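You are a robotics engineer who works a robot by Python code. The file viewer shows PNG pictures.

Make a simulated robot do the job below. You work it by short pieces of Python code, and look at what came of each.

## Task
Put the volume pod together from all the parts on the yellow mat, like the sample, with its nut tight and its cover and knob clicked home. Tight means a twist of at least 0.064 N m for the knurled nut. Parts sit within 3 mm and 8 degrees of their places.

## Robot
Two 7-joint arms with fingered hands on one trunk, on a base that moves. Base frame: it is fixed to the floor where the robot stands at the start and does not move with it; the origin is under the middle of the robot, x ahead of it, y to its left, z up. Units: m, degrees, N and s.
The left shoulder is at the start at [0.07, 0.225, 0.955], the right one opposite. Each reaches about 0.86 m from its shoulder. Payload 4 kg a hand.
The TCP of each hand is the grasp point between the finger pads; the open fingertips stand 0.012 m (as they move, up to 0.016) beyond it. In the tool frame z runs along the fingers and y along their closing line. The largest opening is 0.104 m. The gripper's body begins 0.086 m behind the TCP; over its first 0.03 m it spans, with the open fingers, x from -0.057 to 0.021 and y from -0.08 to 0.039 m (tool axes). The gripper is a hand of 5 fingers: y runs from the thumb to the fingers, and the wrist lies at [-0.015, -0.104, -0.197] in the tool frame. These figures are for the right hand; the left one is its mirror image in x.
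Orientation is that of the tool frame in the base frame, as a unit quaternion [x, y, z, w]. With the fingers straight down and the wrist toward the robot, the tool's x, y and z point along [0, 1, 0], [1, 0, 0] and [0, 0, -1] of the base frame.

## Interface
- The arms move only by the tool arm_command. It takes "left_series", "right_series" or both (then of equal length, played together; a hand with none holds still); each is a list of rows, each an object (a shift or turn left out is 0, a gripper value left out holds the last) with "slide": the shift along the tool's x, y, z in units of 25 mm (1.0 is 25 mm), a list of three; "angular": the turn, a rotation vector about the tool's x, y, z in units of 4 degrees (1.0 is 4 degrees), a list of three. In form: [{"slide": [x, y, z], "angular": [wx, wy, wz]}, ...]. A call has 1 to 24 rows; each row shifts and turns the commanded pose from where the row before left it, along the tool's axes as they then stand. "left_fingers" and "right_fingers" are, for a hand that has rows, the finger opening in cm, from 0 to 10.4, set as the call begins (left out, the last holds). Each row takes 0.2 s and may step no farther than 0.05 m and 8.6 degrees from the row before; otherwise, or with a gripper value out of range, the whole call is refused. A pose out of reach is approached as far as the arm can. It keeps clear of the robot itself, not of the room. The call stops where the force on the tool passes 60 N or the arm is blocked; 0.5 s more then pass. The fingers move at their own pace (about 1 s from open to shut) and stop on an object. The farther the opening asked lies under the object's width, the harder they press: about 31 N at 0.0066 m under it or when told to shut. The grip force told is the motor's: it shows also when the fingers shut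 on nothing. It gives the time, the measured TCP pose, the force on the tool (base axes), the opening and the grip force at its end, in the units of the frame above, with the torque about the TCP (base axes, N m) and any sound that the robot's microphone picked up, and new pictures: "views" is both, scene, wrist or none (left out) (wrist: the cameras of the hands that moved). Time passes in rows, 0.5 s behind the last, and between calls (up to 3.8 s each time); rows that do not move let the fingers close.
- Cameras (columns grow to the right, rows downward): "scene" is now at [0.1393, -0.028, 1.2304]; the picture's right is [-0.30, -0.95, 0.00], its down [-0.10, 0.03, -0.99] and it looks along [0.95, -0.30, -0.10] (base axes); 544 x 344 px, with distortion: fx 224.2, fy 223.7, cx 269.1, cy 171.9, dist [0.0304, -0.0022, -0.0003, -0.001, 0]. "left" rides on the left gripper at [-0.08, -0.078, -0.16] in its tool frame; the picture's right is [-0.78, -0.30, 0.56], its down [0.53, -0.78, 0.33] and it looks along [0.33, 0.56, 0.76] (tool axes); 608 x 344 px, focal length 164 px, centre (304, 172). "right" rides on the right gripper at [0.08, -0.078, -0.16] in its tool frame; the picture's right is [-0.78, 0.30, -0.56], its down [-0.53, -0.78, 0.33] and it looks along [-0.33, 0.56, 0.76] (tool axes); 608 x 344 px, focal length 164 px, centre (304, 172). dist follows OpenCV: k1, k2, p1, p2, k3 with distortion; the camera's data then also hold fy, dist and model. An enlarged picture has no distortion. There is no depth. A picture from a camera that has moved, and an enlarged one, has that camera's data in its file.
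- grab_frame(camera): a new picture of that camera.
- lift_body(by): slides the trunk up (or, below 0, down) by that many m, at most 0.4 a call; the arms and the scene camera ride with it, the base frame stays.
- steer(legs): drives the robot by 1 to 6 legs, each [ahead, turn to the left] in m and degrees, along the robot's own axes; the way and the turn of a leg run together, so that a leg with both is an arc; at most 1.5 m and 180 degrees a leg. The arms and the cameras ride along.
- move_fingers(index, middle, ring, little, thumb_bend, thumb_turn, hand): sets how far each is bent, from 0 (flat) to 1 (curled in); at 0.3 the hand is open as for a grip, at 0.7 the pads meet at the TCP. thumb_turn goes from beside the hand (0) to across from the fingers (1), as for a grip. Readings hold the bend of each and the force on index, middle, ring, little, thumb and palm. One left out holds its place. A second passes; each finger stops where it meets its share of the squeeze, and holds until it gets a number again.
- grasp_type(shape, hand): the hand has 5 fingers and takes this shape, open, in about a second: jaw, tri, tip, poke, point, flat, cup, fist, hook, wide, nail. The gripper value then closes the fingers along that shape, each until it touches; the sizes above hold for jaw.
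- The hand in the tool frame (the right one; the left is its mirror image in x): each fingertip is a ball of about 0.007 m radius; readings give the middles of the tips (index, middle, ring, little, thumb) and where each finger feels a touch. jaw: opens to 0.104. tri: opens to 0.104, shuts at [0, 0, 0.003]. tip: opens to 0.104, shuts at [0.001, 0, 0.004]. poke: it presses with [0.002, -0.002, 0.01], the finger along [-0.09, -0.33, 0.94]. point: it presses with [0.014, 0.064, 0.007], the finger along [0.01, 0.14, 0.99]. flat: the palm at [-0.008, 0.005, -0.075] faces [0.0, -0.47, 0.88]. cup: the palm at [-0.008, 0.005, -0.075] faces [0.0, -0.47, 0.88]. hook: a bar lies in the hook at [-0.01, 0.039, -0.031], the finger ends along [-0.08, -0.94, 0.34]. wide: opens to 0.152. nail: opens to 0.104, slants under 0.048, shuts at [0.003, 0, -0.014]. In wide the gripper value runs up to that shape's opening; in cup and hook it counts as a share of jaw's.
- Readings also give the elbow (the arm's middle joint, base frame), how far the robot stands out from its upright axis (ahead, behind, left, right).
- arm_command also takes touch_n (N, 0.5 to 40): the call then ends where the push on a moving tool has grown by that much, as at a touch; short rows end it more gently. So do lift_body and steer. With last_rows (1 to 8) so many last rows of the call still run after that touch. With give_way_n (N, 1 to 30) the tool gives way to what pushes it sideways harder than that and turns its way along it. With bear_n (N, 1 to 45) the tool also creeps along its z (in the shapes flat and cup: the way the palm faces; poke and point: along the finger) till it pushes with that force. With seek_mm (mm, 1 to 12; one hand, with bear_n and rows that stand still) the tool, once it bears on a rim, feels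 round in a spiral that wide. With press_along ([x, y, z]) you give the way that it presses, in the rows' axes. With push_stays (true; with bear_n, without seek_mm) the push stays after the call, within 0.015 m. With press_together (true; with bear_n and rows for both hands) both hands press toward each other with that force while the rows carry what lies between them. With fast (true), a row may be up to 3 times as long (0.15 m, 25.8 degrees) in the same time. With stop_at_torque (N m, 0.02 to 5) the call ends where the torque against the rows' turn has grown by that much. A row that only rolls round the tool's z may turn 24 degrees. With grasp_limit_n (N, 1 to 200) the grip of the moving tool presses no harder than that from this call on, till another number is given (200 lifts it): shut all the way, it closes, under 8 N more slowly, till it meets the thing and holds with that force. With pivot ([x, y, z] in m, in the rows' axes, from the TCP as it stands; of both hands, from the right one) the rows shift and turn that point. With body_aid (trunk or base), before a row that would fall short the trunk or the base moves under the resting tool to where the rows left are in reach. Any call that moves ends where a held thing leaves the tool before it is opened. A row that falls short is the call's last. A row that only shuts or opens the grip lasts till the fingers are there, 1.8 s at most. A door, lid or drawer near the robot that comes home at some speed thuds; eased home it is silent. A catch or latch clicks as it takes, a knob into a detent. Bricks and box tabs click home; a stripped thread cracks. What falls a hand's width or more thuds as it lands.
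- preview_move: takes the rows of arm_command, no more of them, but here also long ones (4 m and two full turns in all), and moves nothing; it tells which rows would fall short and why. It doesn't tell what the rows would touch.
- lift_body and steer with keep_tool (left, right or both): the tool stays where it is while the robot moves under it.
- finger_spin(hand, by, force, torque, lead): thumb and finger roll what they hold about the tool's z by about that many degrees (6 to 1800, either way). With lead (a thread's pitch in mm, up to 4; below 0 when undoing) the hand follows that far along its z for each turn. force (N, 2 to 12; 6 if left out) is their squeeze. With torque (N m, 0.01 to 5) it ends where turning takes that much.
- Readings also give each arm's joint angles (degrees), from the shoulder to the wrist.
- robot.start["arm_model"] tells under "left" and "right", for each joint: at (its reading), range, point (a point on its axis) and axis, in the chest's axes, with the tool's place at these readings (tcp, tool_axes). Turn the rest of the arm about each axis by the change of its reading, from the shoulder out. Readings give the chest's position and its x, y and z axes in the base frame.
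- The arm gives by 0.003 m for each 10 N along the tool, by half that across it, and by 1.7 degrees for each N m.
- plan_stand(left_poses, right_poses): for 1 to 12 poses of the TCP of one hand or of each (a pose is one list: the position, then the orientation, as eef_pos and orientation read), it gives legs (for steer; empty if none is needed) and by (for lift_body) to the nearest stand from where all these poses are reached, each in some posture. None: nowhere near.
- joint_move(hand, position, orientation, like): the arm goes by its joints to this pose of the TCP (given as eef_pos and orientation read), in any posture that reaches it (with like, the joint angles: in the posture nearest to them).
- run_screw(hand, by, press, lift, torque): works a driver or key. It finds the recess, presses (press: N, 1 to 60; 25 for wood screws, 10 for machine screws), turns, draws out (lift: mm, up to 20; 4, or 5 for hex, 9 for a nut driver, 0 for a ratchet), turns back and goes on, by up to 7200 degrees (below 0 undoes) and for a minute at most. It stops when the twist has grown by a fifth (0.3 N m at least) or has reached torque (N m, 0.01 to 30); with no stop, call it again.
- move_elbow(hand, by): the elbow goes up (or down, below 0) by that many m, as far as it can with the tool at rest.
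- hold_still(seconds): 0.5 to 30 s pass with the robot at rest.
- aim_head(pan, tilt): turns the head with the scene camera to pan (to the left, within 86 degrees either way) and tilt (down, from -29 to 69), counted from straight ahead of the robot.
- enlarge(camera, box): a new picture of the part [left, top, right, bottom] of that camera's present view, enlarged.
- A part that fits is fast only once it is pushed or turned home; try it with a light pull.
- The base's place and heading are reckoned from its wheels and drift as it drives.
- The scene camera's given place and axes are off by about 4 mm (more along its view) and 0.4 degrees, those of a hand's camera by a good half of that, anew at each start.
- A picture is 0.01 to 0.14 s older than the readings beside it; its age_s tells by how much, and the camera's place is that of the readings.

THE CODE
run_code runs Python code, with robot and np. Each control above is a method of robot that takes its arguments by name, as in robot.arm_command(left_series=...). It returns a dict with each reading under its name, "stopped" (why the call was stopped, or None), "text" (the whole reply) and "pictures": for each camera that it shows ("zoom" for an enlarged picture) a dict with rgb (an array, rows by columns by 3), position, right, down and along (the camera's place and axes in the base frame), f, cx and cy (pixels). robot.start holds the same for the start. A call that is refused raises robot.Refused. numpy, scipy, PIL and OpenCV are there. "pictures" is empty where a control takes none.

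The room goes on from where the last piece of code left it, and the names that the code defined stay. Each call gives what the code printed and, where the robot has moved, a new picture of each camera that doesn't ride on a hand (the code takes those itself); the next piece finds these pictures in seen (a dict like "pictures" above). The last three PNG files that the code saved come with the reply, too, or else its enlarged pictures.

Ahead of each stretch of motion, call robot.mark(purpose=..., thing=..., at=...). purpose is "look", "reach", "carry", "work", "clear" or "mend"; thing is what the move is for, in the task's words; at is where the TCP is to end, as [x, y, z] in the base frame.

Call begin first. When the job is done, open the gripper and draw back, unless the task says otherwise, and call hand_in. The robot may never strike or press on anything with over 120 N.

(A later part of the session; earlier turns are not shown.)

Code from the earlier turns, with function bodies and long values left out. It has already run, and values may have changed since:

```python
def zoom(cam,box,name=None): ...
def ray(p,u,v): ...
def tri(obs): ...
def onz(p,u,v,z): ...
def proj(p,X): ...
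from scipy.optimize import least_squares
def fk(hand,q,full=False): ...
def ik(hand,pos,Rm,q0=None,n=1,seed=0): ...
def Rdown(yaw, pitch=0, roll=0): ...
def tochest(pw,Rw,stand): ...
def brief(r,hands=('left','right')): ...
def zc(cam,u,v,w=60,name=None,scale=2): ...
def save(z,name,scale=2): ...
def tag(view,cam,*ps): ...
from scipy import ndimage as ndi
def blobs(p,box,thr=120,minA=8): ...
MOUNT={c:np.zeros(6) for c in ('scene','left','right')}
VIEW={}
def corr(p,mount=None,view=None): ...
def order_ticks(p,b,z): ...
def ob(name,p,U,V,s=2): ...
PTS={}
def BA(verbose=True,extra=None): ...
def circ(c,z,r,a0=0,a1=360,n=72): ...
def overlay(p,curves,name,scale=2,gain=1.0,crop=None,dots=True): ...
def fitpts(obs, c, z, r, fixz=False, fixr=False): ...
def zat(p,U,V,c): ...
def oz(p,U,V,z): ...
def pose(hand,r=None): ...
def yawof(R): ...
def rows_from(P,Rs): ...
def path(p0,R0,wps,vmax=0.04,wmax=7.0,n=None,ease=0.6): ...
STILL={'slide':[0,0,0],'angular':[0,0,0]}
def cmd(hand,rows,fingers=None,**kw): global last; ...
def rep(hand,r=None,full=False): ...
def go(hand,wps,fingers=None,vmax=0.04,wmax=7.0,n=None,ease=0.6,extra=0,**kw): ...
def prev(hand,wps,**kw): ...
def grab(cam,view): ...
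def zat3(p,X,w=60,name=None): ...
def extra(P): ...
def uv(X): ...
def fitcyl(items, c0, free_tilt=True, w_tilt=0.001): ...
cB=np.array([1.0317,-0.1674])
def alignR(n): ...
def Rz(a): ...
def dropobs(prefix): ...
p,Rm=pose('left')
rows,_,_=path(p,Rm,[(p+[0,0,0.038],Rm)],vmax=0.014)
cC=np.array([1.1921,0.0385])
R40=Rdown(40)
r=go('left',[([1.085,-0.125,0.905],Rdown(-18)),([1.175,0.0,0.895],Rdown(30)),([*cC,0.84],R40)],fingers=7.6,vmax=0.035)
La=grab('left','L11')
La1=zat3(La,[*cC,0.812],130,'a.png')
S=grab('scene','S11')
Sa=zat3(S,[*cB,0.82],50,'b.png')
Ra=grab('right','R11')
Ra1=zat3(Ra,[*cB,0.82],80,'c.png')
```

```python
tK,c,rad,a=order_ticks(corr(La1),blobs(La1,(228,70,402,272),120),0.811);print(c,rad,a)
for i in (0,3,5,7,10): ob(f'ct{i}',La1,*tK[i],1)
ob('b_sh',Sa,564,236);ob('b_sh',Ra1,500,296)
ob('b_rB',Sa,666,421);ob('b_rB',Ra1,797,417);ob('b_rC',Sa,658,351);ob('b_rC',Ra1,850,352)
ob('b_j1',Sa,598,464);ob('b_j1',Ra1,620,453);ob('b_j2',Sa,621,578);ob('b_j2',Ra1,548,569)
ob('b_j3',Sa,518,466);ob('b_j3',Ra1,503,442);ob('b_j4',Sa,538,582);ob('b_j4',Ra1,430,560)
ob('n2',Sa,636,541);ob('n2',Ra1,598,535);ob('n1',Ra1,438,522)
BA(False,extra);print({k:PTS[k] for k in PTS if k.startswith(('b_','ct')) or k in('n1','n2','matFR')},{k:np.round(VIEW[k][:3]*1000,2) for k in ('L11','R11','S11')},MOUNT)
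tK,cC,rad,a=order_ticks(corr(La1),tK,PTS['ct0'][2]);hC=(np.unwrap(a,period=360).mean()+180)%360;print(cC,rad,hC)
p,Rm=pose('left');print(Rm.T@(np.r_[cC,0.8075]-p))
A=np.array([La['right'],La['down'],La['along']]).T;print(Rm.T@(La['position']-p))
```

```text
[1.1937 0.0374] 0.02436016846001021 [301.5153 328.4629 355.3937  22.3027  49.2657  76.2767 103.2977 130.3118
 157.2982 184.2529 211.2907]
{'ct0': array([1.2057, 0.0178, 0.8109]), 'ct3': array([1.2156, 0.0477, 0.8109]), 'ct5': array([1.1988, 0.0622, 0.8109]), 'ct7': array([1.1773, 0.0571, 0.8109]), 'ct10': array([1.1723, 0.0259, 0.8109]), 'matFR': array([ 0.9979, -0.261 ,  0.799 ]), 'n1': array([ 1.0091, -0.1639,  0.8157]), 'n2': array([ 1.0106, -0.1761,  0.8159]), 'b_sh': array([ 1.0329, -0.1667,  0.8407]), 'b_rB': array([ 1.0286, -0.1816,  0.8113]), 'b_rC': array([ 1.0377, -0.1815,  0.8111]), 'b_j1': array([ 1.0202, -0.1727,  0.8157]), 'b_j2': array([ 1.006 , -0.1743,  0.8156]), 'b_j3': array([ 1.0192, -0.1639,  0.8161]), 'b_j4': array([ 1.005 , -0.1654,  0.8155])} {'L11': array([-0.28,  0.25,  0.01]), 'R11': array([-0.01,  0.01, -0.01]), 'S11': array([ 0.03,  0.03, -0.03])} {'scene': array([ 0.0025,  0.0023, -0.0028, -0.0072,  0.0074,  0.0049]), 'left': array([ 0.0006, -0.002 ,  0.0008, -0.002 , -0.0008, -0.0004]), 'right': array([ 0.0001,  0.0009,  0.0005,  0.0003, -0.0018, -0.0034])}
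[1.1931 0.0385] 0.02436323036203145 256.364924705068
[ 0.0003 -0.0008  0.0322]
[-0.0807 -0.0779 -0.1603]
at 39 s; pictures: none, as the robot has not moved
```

```python
p,Rm=pose('left');T=np.array([1.1932,0.0378,0.8120])
r=go('left',[(T,R40)],vmax=0.008,touch_n=3);print(r['chest position'])
La=grab('left','L12');La1=zat3(La,[*cC,0.81],150,'a.png')
def tickfit(p,z,box=None,thr=120,minA=8):
    H,W=p['rgb'].shape[:2];b=blobs(p,box or (0,0,W,H),thr,minA);return b
def cover_from(p,c0,h0,z0,thr=110,free=True,extra_views=()):
    # 6-dof cover pose from its tick marks in one or more zoomed views
    ang=lambda h:np.radians(h+45+27*np.arange(11))
    def model(x):
        n=np.array([x[4],x[5],1.]);Q=alignR(n).T;a=ang(x[3]*100)
        return x[:3]+(np.c_[0.02436*np.cos(a),0.02436*np.sin(a),np.zeros(11)])@Q.T
    x=np.array([c0[0],c0[1],z0,h0/100,0,0]);views=[p,*extra_views];B=[]
    for v in views:
        H,W=v['rgb'].shape[:2];q=corr(v);uvm=proj(q,model(x));m=25
        g=v['rgb'].astype(float).min(2);lab,n=ndi.label(g>thr);bl=[]
        box=(max(0,int(uvm[:,0].min()-m)),max(0,int(uvm[:,1].min()-m)),min(W,int(uvm[:,0].max()+m)),min(H,int(uvm[:,1].max()+m)))
        B.append((q,blobs(v,box,thr,6)))
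    for gate in (0.004,0.002,0.0007):
        M=[]
        for q,b in B:
            if len(b)==0: continue
            X=model(x);uvm=proj(q,X);sc=np.linalg.norm(X[0]-q['position'])/q['f']
            for i in range(11):
                d=np.linalg.norm(b-uvm[i],axis=1)*sc;j=d.argmin()
                if d[j]<gate: M.append((q,i,b[j],sc))
        f=lambda y:np.r_[np.concatenate([(proj(q,model(y)[i])-u)*sc for q,i,u,sc in M]),(y[2]-z0)*(0.01 if free else 10),y[4:]*(1e-4 if free else 10)]
        s=least_squares(f,x,x_scale=1e-3,loss='soft_l1',f_scale=1e-4);x=s.x
    return dict(c=x[:3],h=x[3]*100,n=np.array([x[4],x[5],1]),N=len(M),rms=float(np.sqrt(np.mean(s.fun[:-3]**2))*1000))
f0=cover_from(La1,cC,hC,0.8109,free=False);f1=cover_from(La1,cC,hC,0.8109);print(f0,f1)
p,Rm=pose('left');print(Rm.T@(f0['c']-p),Rm.T@(f1['c']-p))
```

```text
t=41.0 stop=None left pos=[1.1915 0.0383 0.8119] yaw=40.1 z=[ 0.0053  0.0019 -1.    ] F=[1.1, -1.3, 1.9] M=[0.06, -0.07, -0.02] w=0.0751 gf=0.1 ff=[0.0, 1.9, 0.1, 0.0, 0.0, 0.1]
  | left joints allow a turn about the tool's z of: [260.0, -60.0]
[0.6138, -0.0762, 1.071]
{'c': array([1.1933, 0.0391, 0.8109]), 'h': np.float64(256.2616395547545), 'n': array([0., 0., 1.]), 'N': 6, 'rms': 0.04748207346080999} {'c': array([1.1937, 0.0405, 0.8085]), 'h': np.float64(256.13464347722754), 'n': array([-0.0125, -0.0063,  1.    ]), 'N': 8, 'rms': 0.25595842652685996}
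[-0.0006  0.0019  0.001 ] [0.0003 0.0031 0.0034]
at 41 s; pictures: scene, a.png
```

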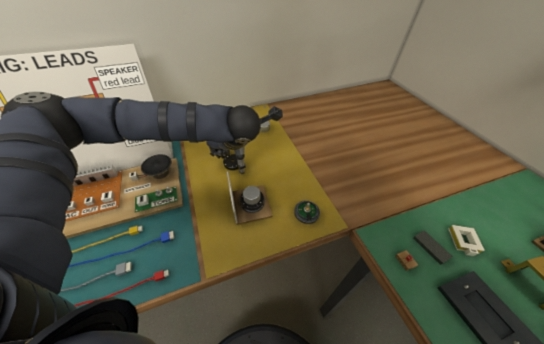

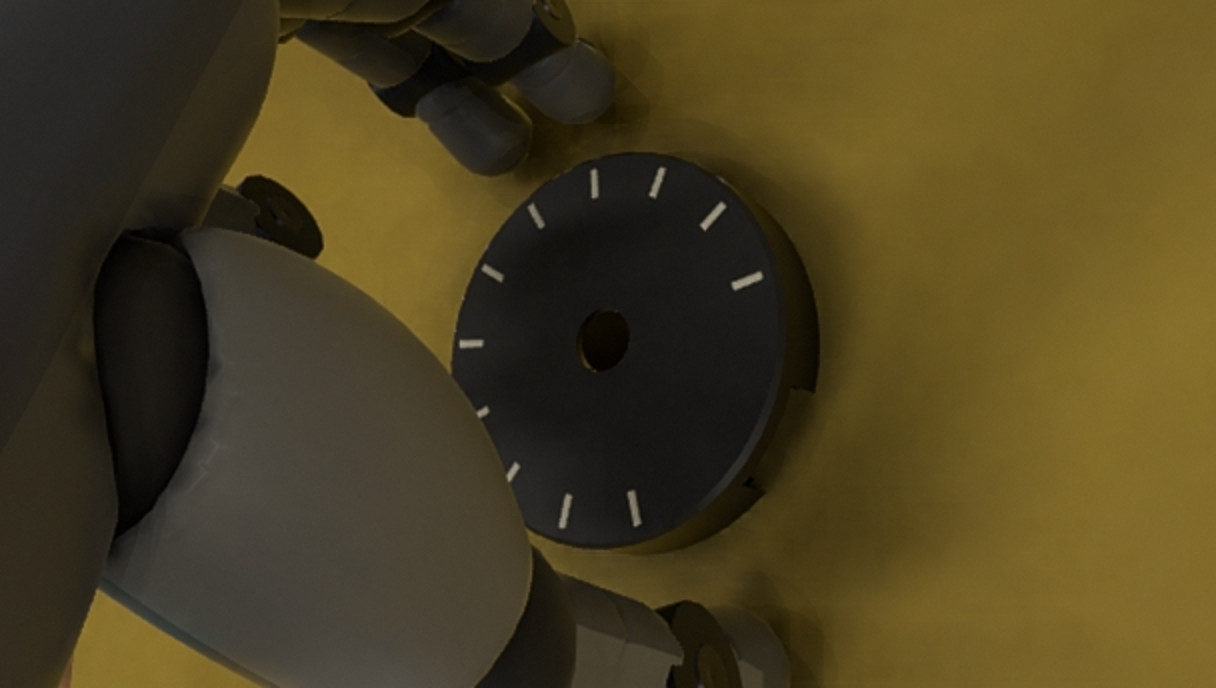

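```python
p,Rm=pose('left')
rows,_,_=path(p,Rm,[(p+Rm@np.array([-0.0003,0.0008,-0.0008]),Rm)],n=1)
r=cmd('left',rows+[STILL]*4,fingers=4.5,grasp_limit_n=14);rep('left');print(r['left_fingertips'])
La=grab('left','L13');La1=zat3(La,[*cC,0.81],150,'a.png')
f0=cover_from(La1,cC,hC,0.8109,free=False);print(f0)
p,Rm=pose('left');print(Rm.T@(f0['c']-p))
```

```text
t=42.5 stop=None left pos=[1.1915 0.0376 0.8111] yaw=40.1 z=[ 0.0036 -0.0017 -1.    ] F=[-0.2, 0.0, 1.0] M=[0.05, 0.02, 0.04] w=0.0482 gf=13.9 ff=[7.1, 6.6, 0.1, 0.0, 12.8, 0.0]
  | left_mean force: [0.2, 0.15, 0.94]
  | right_mean force: [-0.19, 0.06, -0.34]
  | left joints allow a turn about the tool's z of: [260.0, -60.0]
[[-0.0086, 0.0301, 0.004], [0.0088, 0.0322, 0.0041], [0.0243, -0.008, -0.0609], [0.0357, -0.0084, -0.0673], [0.0005, -0.033, 0.0028]]
{'c': array([1.1912, 0.04  , 0.8109]), 'h': np.float64(255.78778351459962), 'n': array([0., 0., 1.]), 'N': 7, 'rms': 0.1911351935386952}
[0.002  0.0013 0.0002]
at 42 s; pictures: scene, a.png
```

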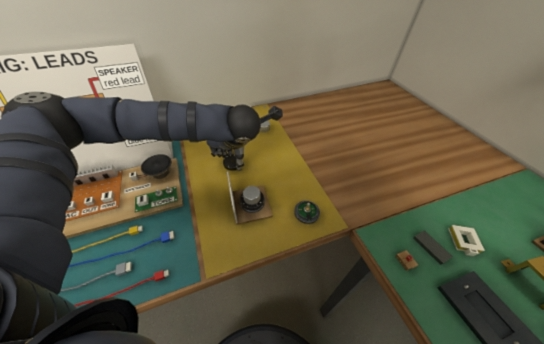

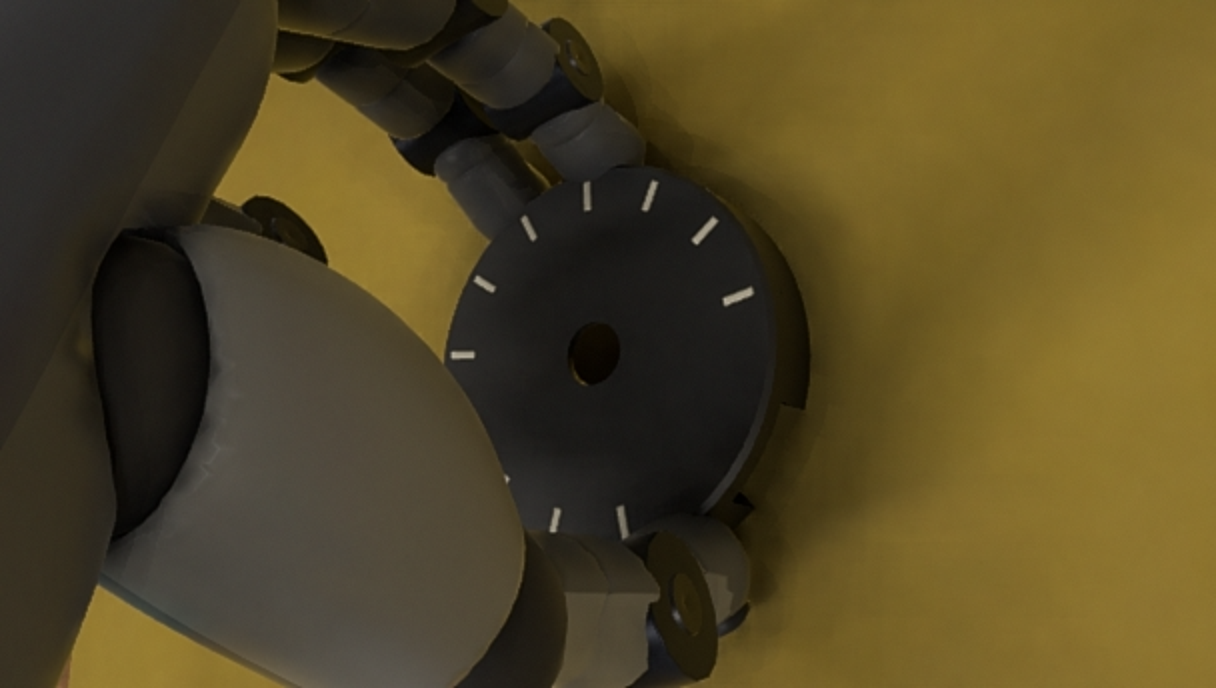

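```python
S=grab('scene','S13');Sa=zat3(S,[*cC,0.812],45,'b.png')
La1=zat3(La,[*cC,0.81],100,'a.png')
f1=cover_from(La1,f0['c'][:2],hC,0.8109,thr=90,extra_views=[Sa]);print(f1)
print(Rm.T@(f1['c']-p))
```

```text
{'c': array([1.191 , 0.0389, 0.8122]), 'h': np.float64(255.91590347307465), 'n': array([0.0047, 0.0096, 1.    ]), 'N': 16, 'rms': 0.11111072453718766}
[ 0.0013  0.0004 -0.0011]
at 42 s; pictures: b.png, a.png
```

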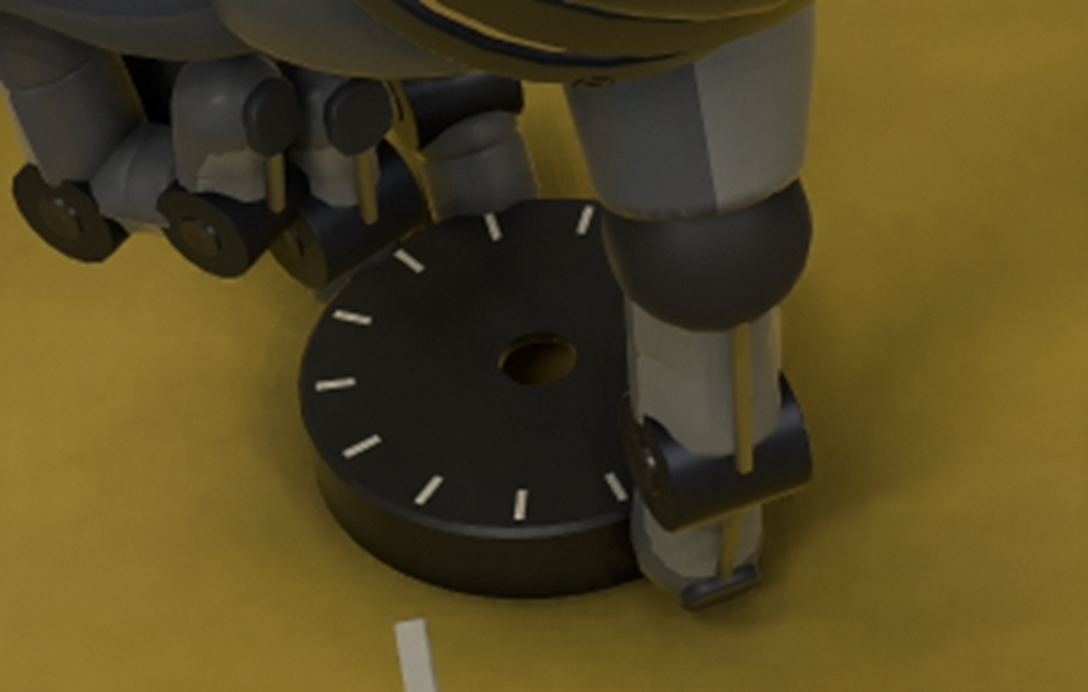

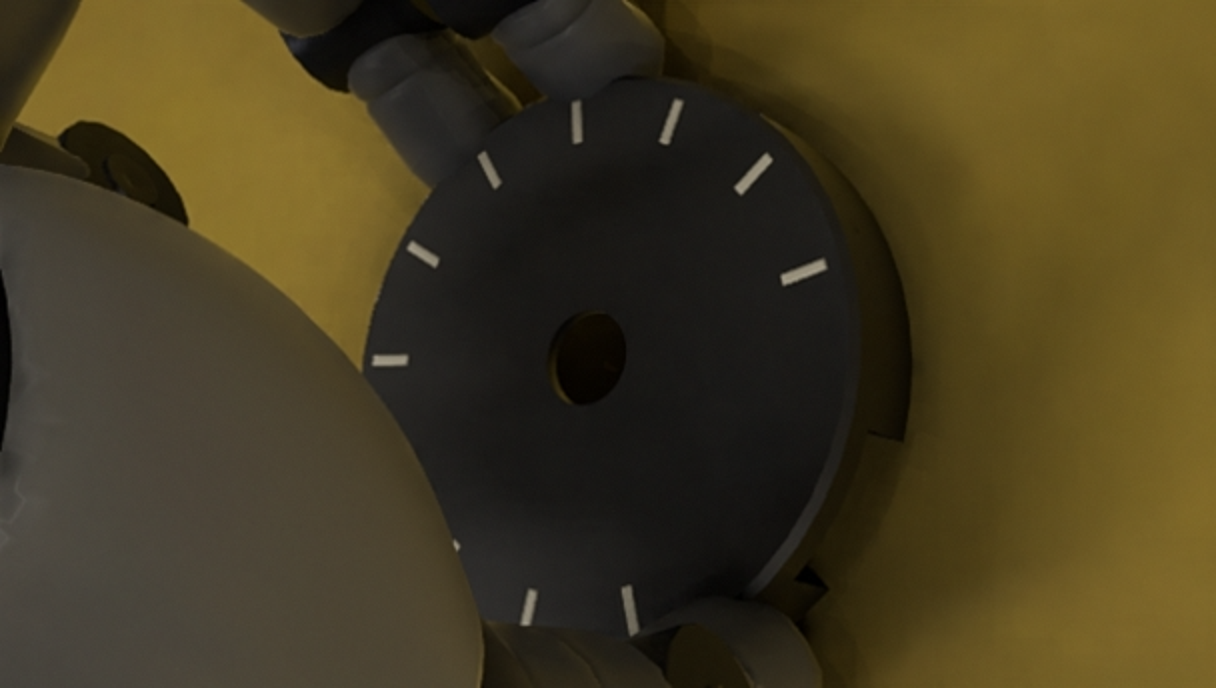

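```python
p,Rm=pose('left');ct=Rm.T@(f1['c']-p);cS=PTS['b_sh'][:2].copy();cB=np.array([1.0325,-0.1669]);hT=186.7
Q=Rz(hT-f1['h'])@alignR(f1['n']);RP=Q@Rm;T=np.r_[cB,0.857]-RP@ct;print(T,yawof(RP))
robot.mark(purpose='carry',thing='cover',at=[float(T[0]),float(T[1]),0.82])
r=go('left',[(p+[0.001,-0.002,0.028],Rdown(38)),([1.16,-0.045,0.893],Rdown(10)),([1.07,-0.155,0.89],Rdown(-22)),(T+[0,0,0.012],RP),(T,RP)],vmax=0.03)
print(r['left_fingertips'])
La=grab('left','L14');La1=zat3(La,[*cB,0.84],130,'a.png')
S=grab('scene','S14');Sa=zat3(S,[*cB,0.835],64,'b.png')
Ra=grab('right','R14');Ra1=zat3(Ra,[*cB,0.835],100,'c.png')
```

```text
[ 1.0315 -0.1678  0.8559] -29.119662196890527
t=45.9 stop=None left pos=[ 1.032  -0.1663  0.8559] yaw=-29.1 z=[ 0.0027 -0.0007 -1.    ] F=[-0.8, -0.6, 0.0] M=[-0.01, -0.02, -0.01] w=0.0478 gf=12.6 ff=[6.3, 5.8, 0.0, 0.0, 11.9, 0.0]
  | left joints allow a turn about the tool's z of: [240.0, -90.0]
[[-0.0086, 0.0301, 0.004], [0.0088, 0.0322, 0.0041], [0.0244, -0.0045, -0.0655], [0.0374, -0.0065, -0.0698], [0.0005, -0.033, 0.0028]]
at 46 s; pictures: scene, a.png, b.png, c.png
```

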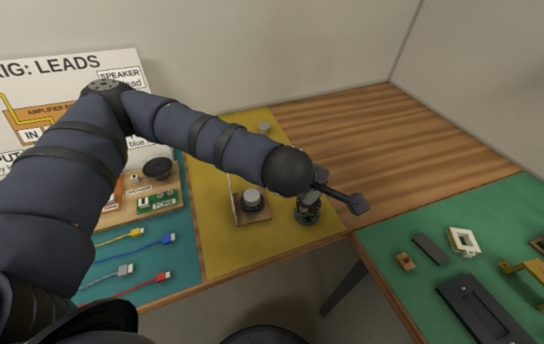

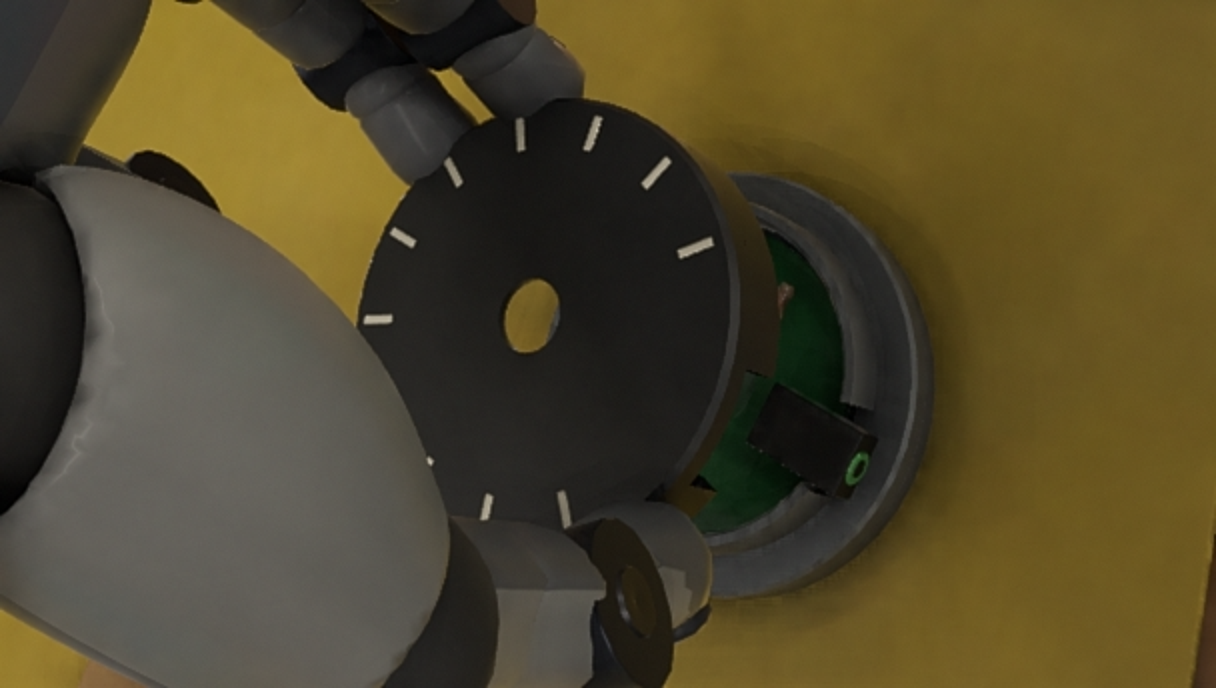

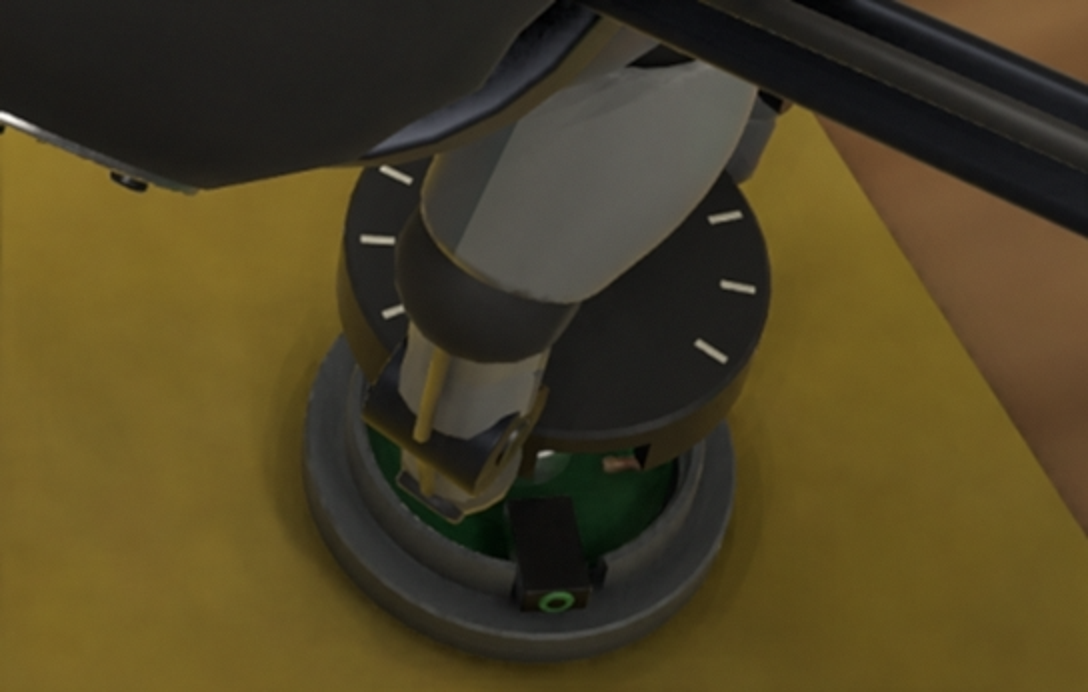

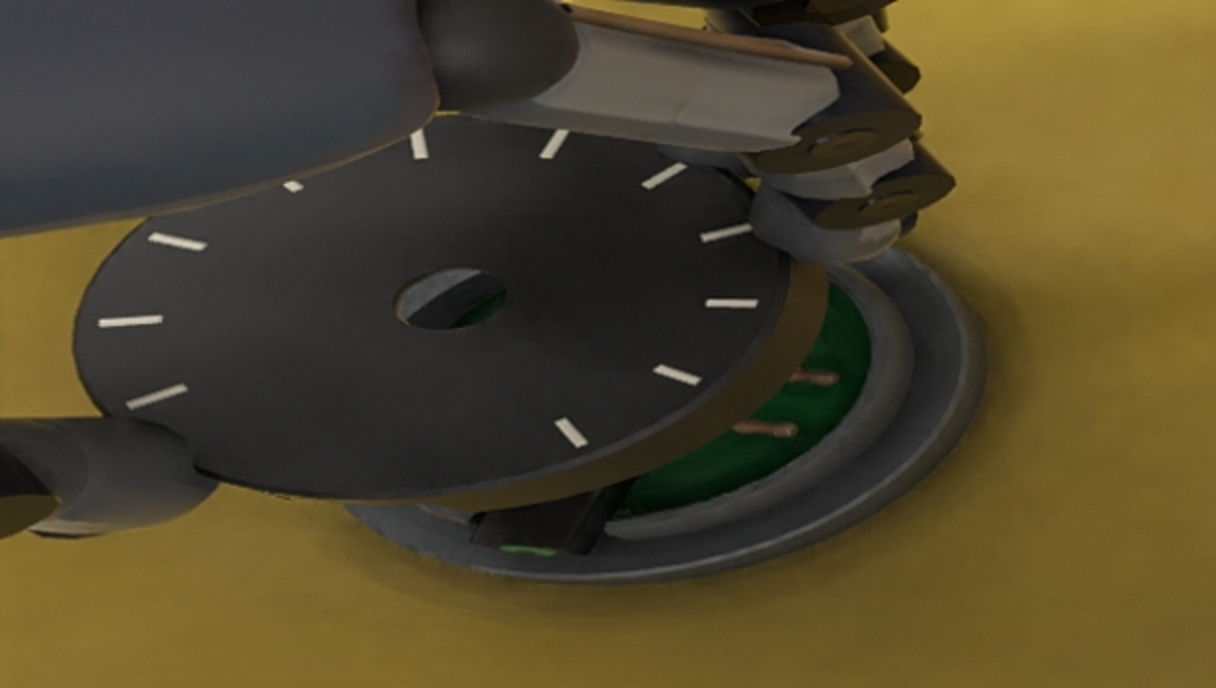

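```python
ob('b_j1',Sa,570,497);ob('b_j2',Sa,590,587);ob('b_j3',Sa,508,500);ob('b_j4',Sa,525,591)
ob('b_j1',La1,779,383);ob('b_j3',La1,748,442);ob('b_j2',La1,862,432);ob('b_j4',La1,833,494)
ob('n2',La1,841,401);ob('n2',Sa,601,558);ob('n2',Ra1,606,524);ob('b_j2',Ra1,563,549);ob('b_j4',Ra1,470,541)
for k,(a_,b_,c_) in {'m0':((696,248),(711,351),(571,432)),'m1':((656,173),(738,288),(677,375)),'m2':((593,133),(726,217),(731,303))}.items():
    ob(k,La1,*a_);ob(k,Sa,*b_);ob(k,Ra1,*c_)
ob('m8',La1,378,319);ob('m5',La1,402,238);
BA(False,extra);print({k:PTS[k] for k in PTS if k.startswith(('b_','m')) or k in('n1','n2')},{k:np.round(VIEW[k][:3]*1000,2) for k in ('L14','R14','S14')})
f1=cover_from(La1,cB,hT,0.857,thr=100,extra_views=[Sa,Ra1]);print(f1)
fl=[(La1,760,174),(La1,860,232),(La1,918,380),(La1,850,545),(Sa,308,440),(Sa,380,580),(Sa,540,633),(Sa,680,575),(Sa,735,470),(Ra1,968,340),(Ra1,900,252),(Ra1,620,575),(Ra1,360,517),(Ra1,880,485)]
print('flange',*fitpts(fl,cB,0.8082,0.031,fixr=True))
p,Rm=pose('left');print(Rm.T@(f1['c']-p))
```

```text
{'matFR': array([ 0.9981, -0.2611,  0.7991]), 'matBR': array([ 1.5194, -0.045 ,  0.7991]), 'n1': array([ 1.0092, -0.1641,  0.8157]), 'n2': array([ 1.0108, -0.1762,  0.8159]), 'b_sh': array([ 1.0331, -0.1668,  0.8407]), 'b_rB': array([ 1.0287, -0.1816,  0.8112]), 'b_rC': array([ 1.0378, -0.1816,  0.8111]), 'b_j1': array([ 1.0203, -0.1728,  0.8156]), 'b_j2': array([ 1.0062, -0.1744,  0.8158]), 'b_j3': array([ 1.0194, -0.1639,  0.8158]), 'b_j4': array([ 1.0053, -0.1655,  0.8154]), 'm0': array([ 1.0187, -0.1855,  0.8571]), 'm1': array([ 1.029 , -0.1902,  0.8571]), 'm2': array([ 1.0402, -0.1897,  0.8573])} {'L14': array([ 0.08,  0.39, -0.13]), 'R14': array([ 0.01, -0.01,  0.01]), 'S14': array([ 0.07, -0.01, -0.01])}
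{'c': array([ 1.0335, -0.1663,  0.857 ]), 'h': np.float64(187.20920092764655), 'n': array([-0.0027,  0.0066,  1.    ]), 'N': 20, 'rms': 0.19923808979895546}
flange [ 1.0329 -0.1669  0.8091  0.031 ] [-0.05 -0.25  0.64  0.7  -0.75  0.21 -0.41 -1.2   0.24  0.18 -0.52 -0.01
 -0.52 -0.08]
[ 0.0007  0.0013 -0.0011]
at 46 s; pictures: none, as the robot has not moved
```

```python
p,Rm=pose('left');d=np.array([-0.0005,-0.0005,0]);RP=Rz(-0.4)@Rm
r=go('left',[(p+d+[0,0,-0.008],RP),(p+d+[0,0,-0.0265],RP)],vmax=0.006,touch_n=3)
La=grab('left','L15');La1=zat3(La,[*cB,0.825],130,'a.png')
S=grab('scene','S15');Sa=zat3(S,[*cB,0.825],56,'b.png')
Ra=grab('right','R15');Ra1=zat3(Ra,[*cB,0.825],90,'c.png')
f1=cover_from(La1,cB,hT,0.8305,thr=100,extra_views=[Sa,Ra1]);print(f1)
```

```text
t=47.6 stop=None left pos=[ 1.033  -0.168   0.8286] yaw=-29.4 z=[ 0.0072 -0.0004 -1.    ] F=[0.6, -0.1, -0.7] M=[0.01, 0.0, -0.05] w=0.0478 gf=13.0 ff=[6.3, 5.9, 0.0, 0.1, 11.8, 0.0]
  | left joints allow a turn about the tool's z of: [240.0, -90.0]
scipy/ndimage/_measurements.py:1550: RuntimeWarning: invalid value encountered in scalar divide
  results = [sum_labels(input * grids[dir].astype(float), labels, index) / normalizer
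{'c': array([ 1.0341, -0.1645,  0.8249]), 'h': np.float64(186.84551770055086), 'n': array([-0.0017, -0.0091,  1.    ]), 'N': 6, 'rms': 0.10935956901057224}
at 48 s; pictures: scene, a.png, b.png, c.png
```

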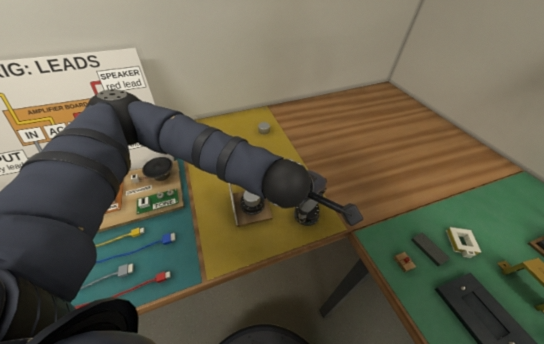

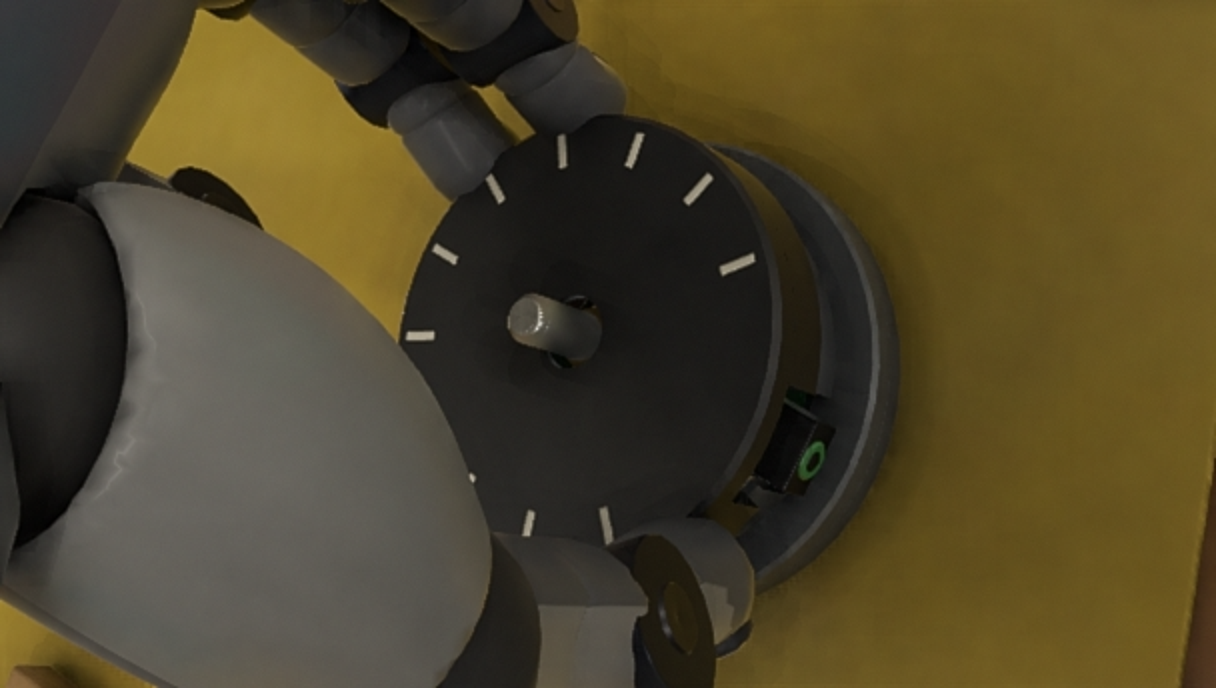

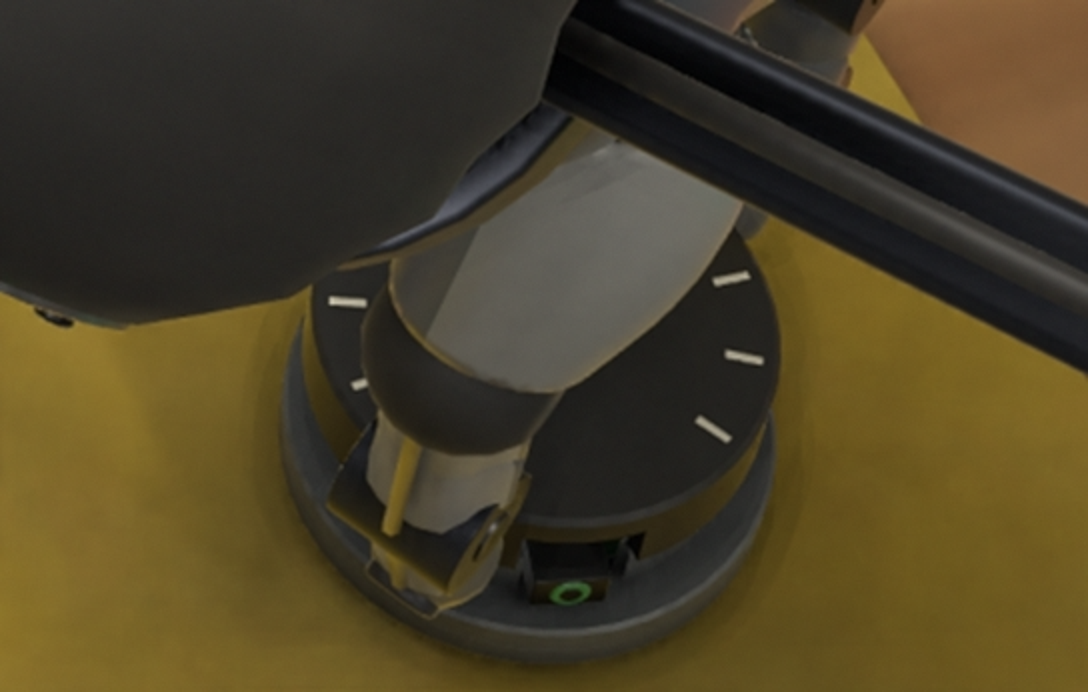

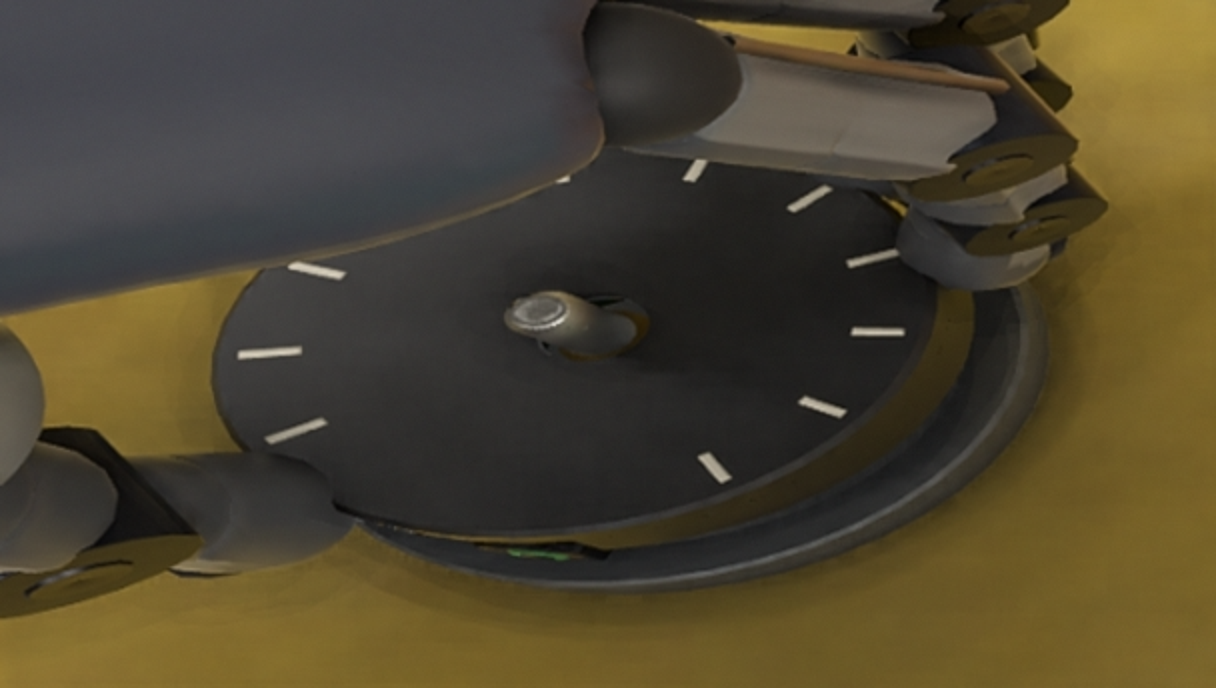

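```python
ob('b_sh',La1,525,319);ob('b_sh',Ra1,538,312)
for k,(a_,b_,c_) in {'o0':((737,264),(714,430),(715,467)),'o1':((698,189),(744,358),(822,406)),'o2':((634,150),(731,278),(878,331))}.items():
    ob(k,La1,*a_);ob(k,Sa,*b_);ob(k,Ra1,*c_)
ob('o6',La1,445,254);ob('o7',La1,420,336)
ob('b_jk',La1,812,460);ob('b_jk',Sa,570,593)
BA(False,extra);print({k:PTS[k] for k in PTS if k.startswith(('b_sh','o')) or k in('n1','n2')},{k:np.round(VIEW[k][:3]*1000,2) for k in ('L15','R15','S15')})
def cover_pts(obs,c0,h0,z0):
    def model(x):
        Q=alignR([x[4],x[5],1.]).T;a=np.radians(x[3]*100+45+27*np.arange(11))
        return x[:3]+(np.c_[0.02436*np.cos(a),0.02436*np.sin(a),np.zeros(11)])@Q.T
    M=[(corr(p),i,np.array([U_,V_])/2) for p,i,U_,V_ in obs]
    f=lambda y:np.concatenate([(proj(q,model(y)[i])-u)*np.linalg.norm(y[:3]-q['position'])/q['f'] for q,i,u in M])
    s=least_squares(f,[c0[0],c0[1],z0,h0/100,0,0],x_scale=1e-3);x=s.x
    return dict(c=x[:3],h=x[3]*100,n=np.array([x[4],x[5],1]),rms=float(np.sqrt(np.mean(s.fun**2))*1000))
f1=cover_pts([(La1,0,737,264),(La1,1,698,189),(La1,2,634,150),(La1,3,562,151),(La1,4,495,190),(La1,5,445,254),(La1,6,420,336),(Sa,0,714,430),(Sa,1,744,358),(Sa,2,731,278),(Sa,8,347,302),(Ra1,0,715,467),(Ra1,1,822,406),(Ra1,2,878,331),(Ra1,4,809,198),(Ra1,8,317,271),(Ra1,9,270,352),(Ra1,10,296,431)],cB,hT,0.83);print(f1)
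```

```text
{'n1': array([ 1.0093, -0.164 ,  0.8159]), 'n2': array([ 1.0108, -0.1761,  0.816 ]), 'b_sh': array([ 1.0332, -0.1666,  0.8409]), 'o0': array([ 1.0188, -0.1858,  0.8305]), 'o1': array([ 1.029 , -0.1905,  0.8305]), 'o2': array([ 1.0404, -0.19  ,  0.8305])} {'L15': array([ 0.64,  0.  , -0.01]), 'R15': array([-0.02, -0.04, -0.03]), 'S15': array([ 0.04, -0.1 ,  0.02])}
{'c': array([ 1.0338, -0.1666,  0.8303]), 'h': np.float64(186.81552512516606), 'n': array([-0.003 ,  0.0121,  1.    ]), 'rms': 0.14882420572630173}
at 48 s; pictures: none, as the robot has not moved
```

```python
p,Rm=pose('left');d=np.array([-0.0007,-0.0001,0])
robot.mark(purpose='work',thing='cover',at=[1.0325,-0.168,0.819])
r=go('left',[(p+d+[0,0,-0.002],Rm),(p+d+[0,0,-0.013],Rm)],n=7,ease=0,touch_n=6);print(r['left_fingertips'])
La=grab('left','L16');La1=zat3(La,[*cB,0.82],130,'a.png')
S=grab('scene','S16');Sa=zat3(S,[*cB,0.82],56,'b.png')
Ra=grab('right','R16');Ra1=zat3(Ra,[*cB,0.82],90,'c.png')
```

```text
t=49.4 stop=None left pos=[ 1.0325 -0.1683  0.8201] yaw=-29.7 z=[ 0.0119 -0.0046 -0.9999] F=[-0.3, 0.3, 5.6] M=[0.03, 0.01, 0.01] w=0.0478 gf=12.5 ff=[6.0, 6.0, 0.0, 0.0, 13.0, 0.0]
  | left joints allow a turn about the tool's z of: [240.0, -90.0]
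  | heard: snap
[[-0.0086, 0.0301, 0.004], [0.0088, 0.0322, 0.0041], [0.0244, -0.0045, -0.0655], [0.0374, -0.0065, -0.0698], [0.0005, -0.0333, 0.0028]]
at 49 s; pictures: scene, a.png, b.png, c.png
```

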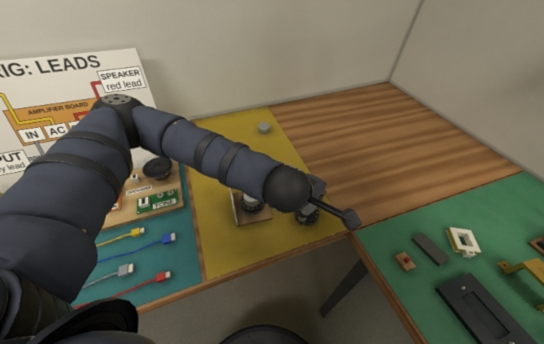

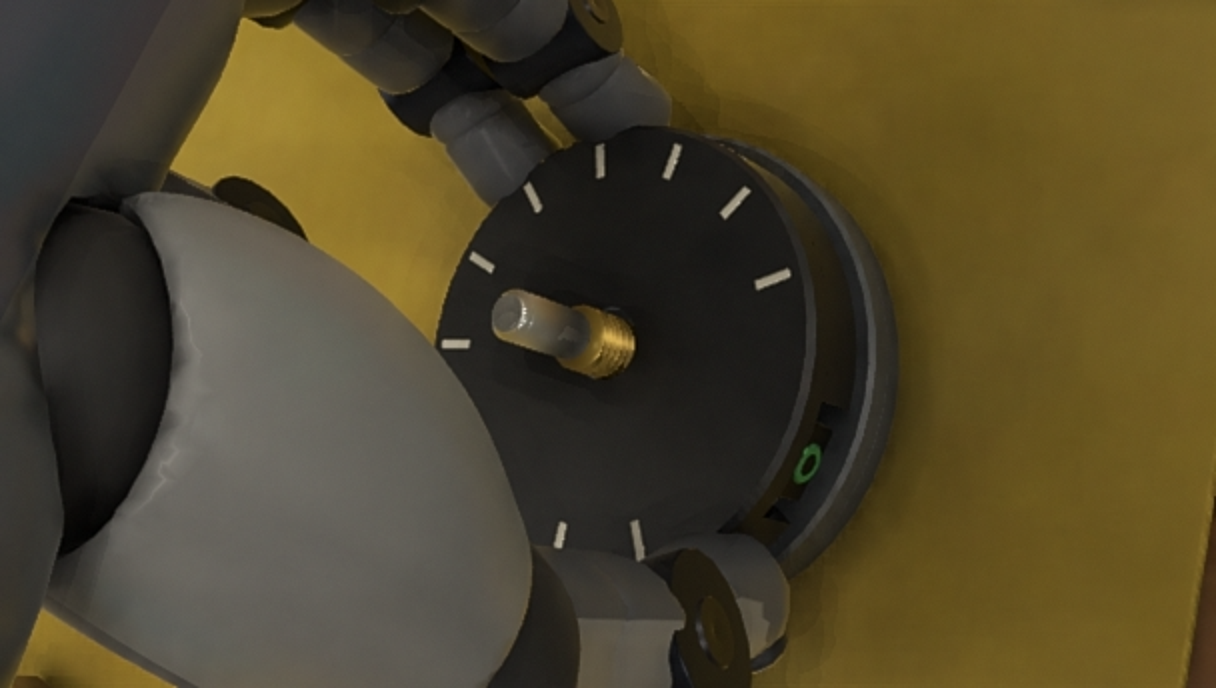

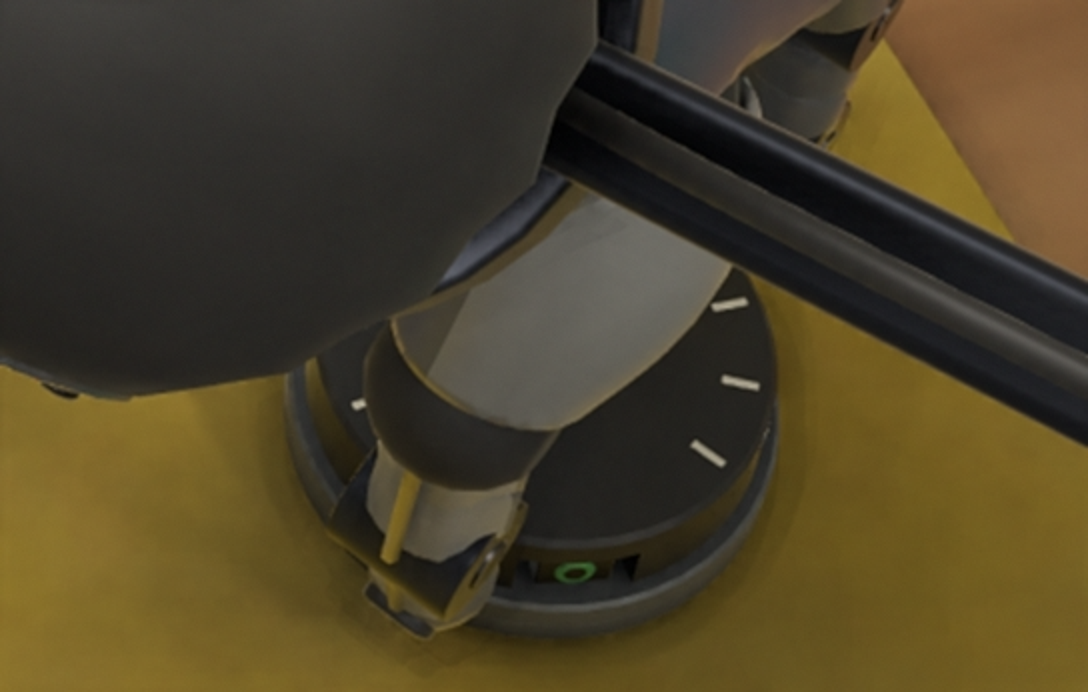

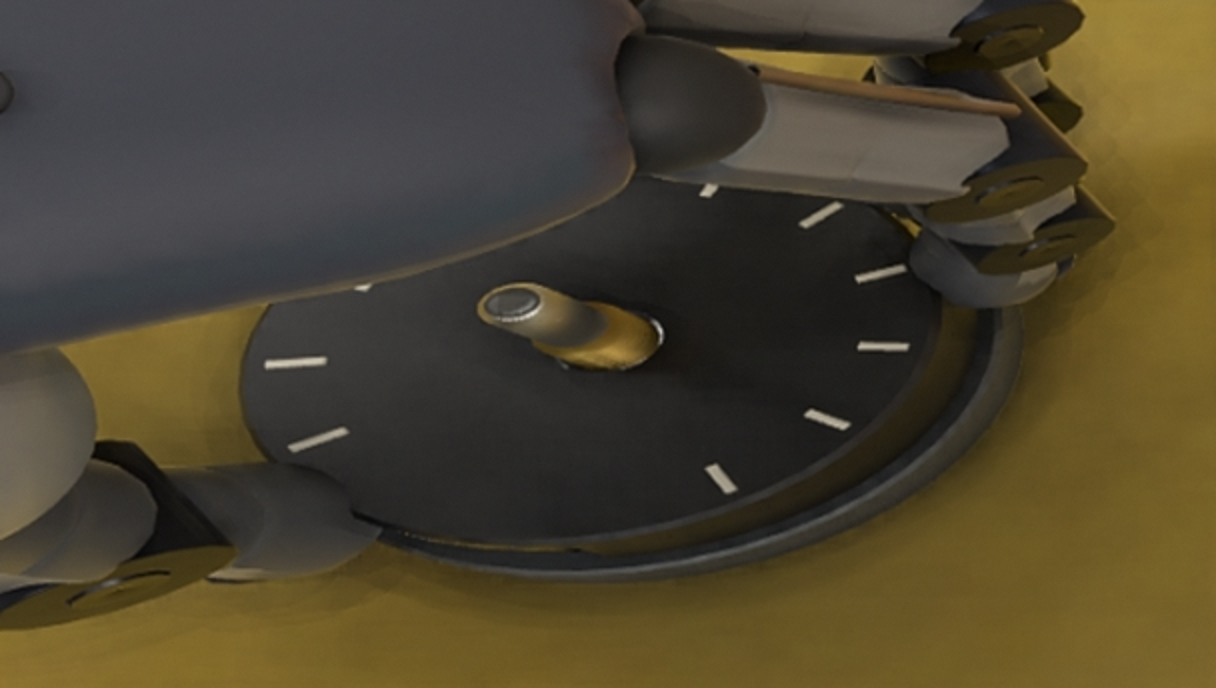

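```python
ob('b_sh',La1,510,312);ob('b_sh',Ra1,512,303);ob('b_jk',La1,807,464);ob('b_jk',Sa,575,573)
for k,(a_,b_,c_) in {'q0':((773,279),(708,453),(721,478)),'q1':((735,203),(740,382),(827,419)),'q2':((672,161),(729,304),(883,346))}.items():
    ob(k,La1,*a_);ob(k,Sa,*b_);ob(k,Ra1,*c_)
BA(False,extra);print({k:PTS[k] for k in PTS if k.startswith(('b_sh','b_jk','q','st0','st1','plate','matFR')) or k in('n1','n2')})
f1=cover_pts([(La1,0,773,279),(La1,1,735,203),(La1,2,672,161),(La1,3,600,161),(La1,4,533,198),(La1,5,482,262),(La1,6,456,344),(Sa,0,708,453),(Sa,1,740,382),(Sa,2,729,304),(Ra1,0,721,478),(Ra1,1,827,419),(Ra1,2,883,346),(Ra1,3,881,274),(Ra1,4,821,214),(Ra1,9,296,362),(Ra1,10,318,439)],cB,hT,0.82);print(f1)
```

```text
{'matFR': array([ 0.9981, -0.2611,  0.7991]), 'plate1': array([ 1.1083, -0.0566,  0.8067]), 'plate2': array([ 1.017 , -0.0831,  0.8067]), 'n1': array([ 1.0092, -0.164 ,  0.8158]), 'n2': array([ 1.0108, -0.1762,  0.8159]), 'st0': array([ 1.0398, -0.0532,  0.8285]), 'st1': array([ 1.0315, -0.0456,  0.8287]), 'b_sh': array([ 1.0331, -0.1667,  0.8406]), 'b_jk': array([ 1.0053, -0.1699,  0.8129]), 'q0': array([ 1.0176, -0.1859,  0.8211]), 'q1': array([ 1.0278, -0.1908,  0.8212]), 'q2': array([ 1.0391, -0.1906,  0.8213])}
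{'c': array([ 1.033 , -0.167 ,  0.8209]), 'h': np.float64(185.6078802797467), 'n': array([-0.0067,  0.0151,  1.    ]), 'rms': 0.1548881741998229}
at 49 s; pictures: none, as the robot has not moved
```

```python
r=cmd('left',[STILL]*4,bear_n=14);rep('left')
p,Rm=pose('left')
r=go('left',[(np.array([p[0],p[1],0.8255]),Rm)],n=3,extra=2)
Ra=grab('right','R17');Ra1=zat3(Ra,[*cB,0.82],90,'c.png')
S=grab('scene','S17');Sa=zat3(S,[*cB,0.82],56,'b.png')
La=grab('left','L17');La1=zat3(La,[*cB,0.82],130,'a.png')
```

```text
t=50.5 stop=None left pos=[ 1.033  -0.1679  0.8173] yaw=-29.6 z=[ 0.0112 -0.0074 -0.9999] F=[-1.0, 1.0, 13.0] M=[0.02, 0.02, -0.02] w=0.0485 gf=13.2 ff=[6.4, 6.6, 0.0, 0.0, 13.9, 0.1]
  | left_mean force: [-0.28, 0.9, 10.51]
  | right_mean force: [-0.05, 0.03, 0.27]
  | left joints allow a turn about the tool's z of: [240.0, -90.0]
t=51.7 stop=None left pos=[ 1.032  -0.1667  0.8195] yaw=-29.7 z=[ 0.0082 -0.0022 -1.    ] F=[-0.3, -1.5, -0.2] M=[0.0, 0.04, -0.03] w=0.0481 gf=14.0 ff=[6.8, 6.5, 0.1, 0.0, 12.5, 0.0]
  | left_mean force: [0.4, -1.81, 0.36]
  | right_mean force: [0.2, -0.01, -0.04]
  | left joints allow a turn about the tool's z of: [240.0, -90.0]
at 52 s; pictures: scene, c.png, b.png, a.png
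```

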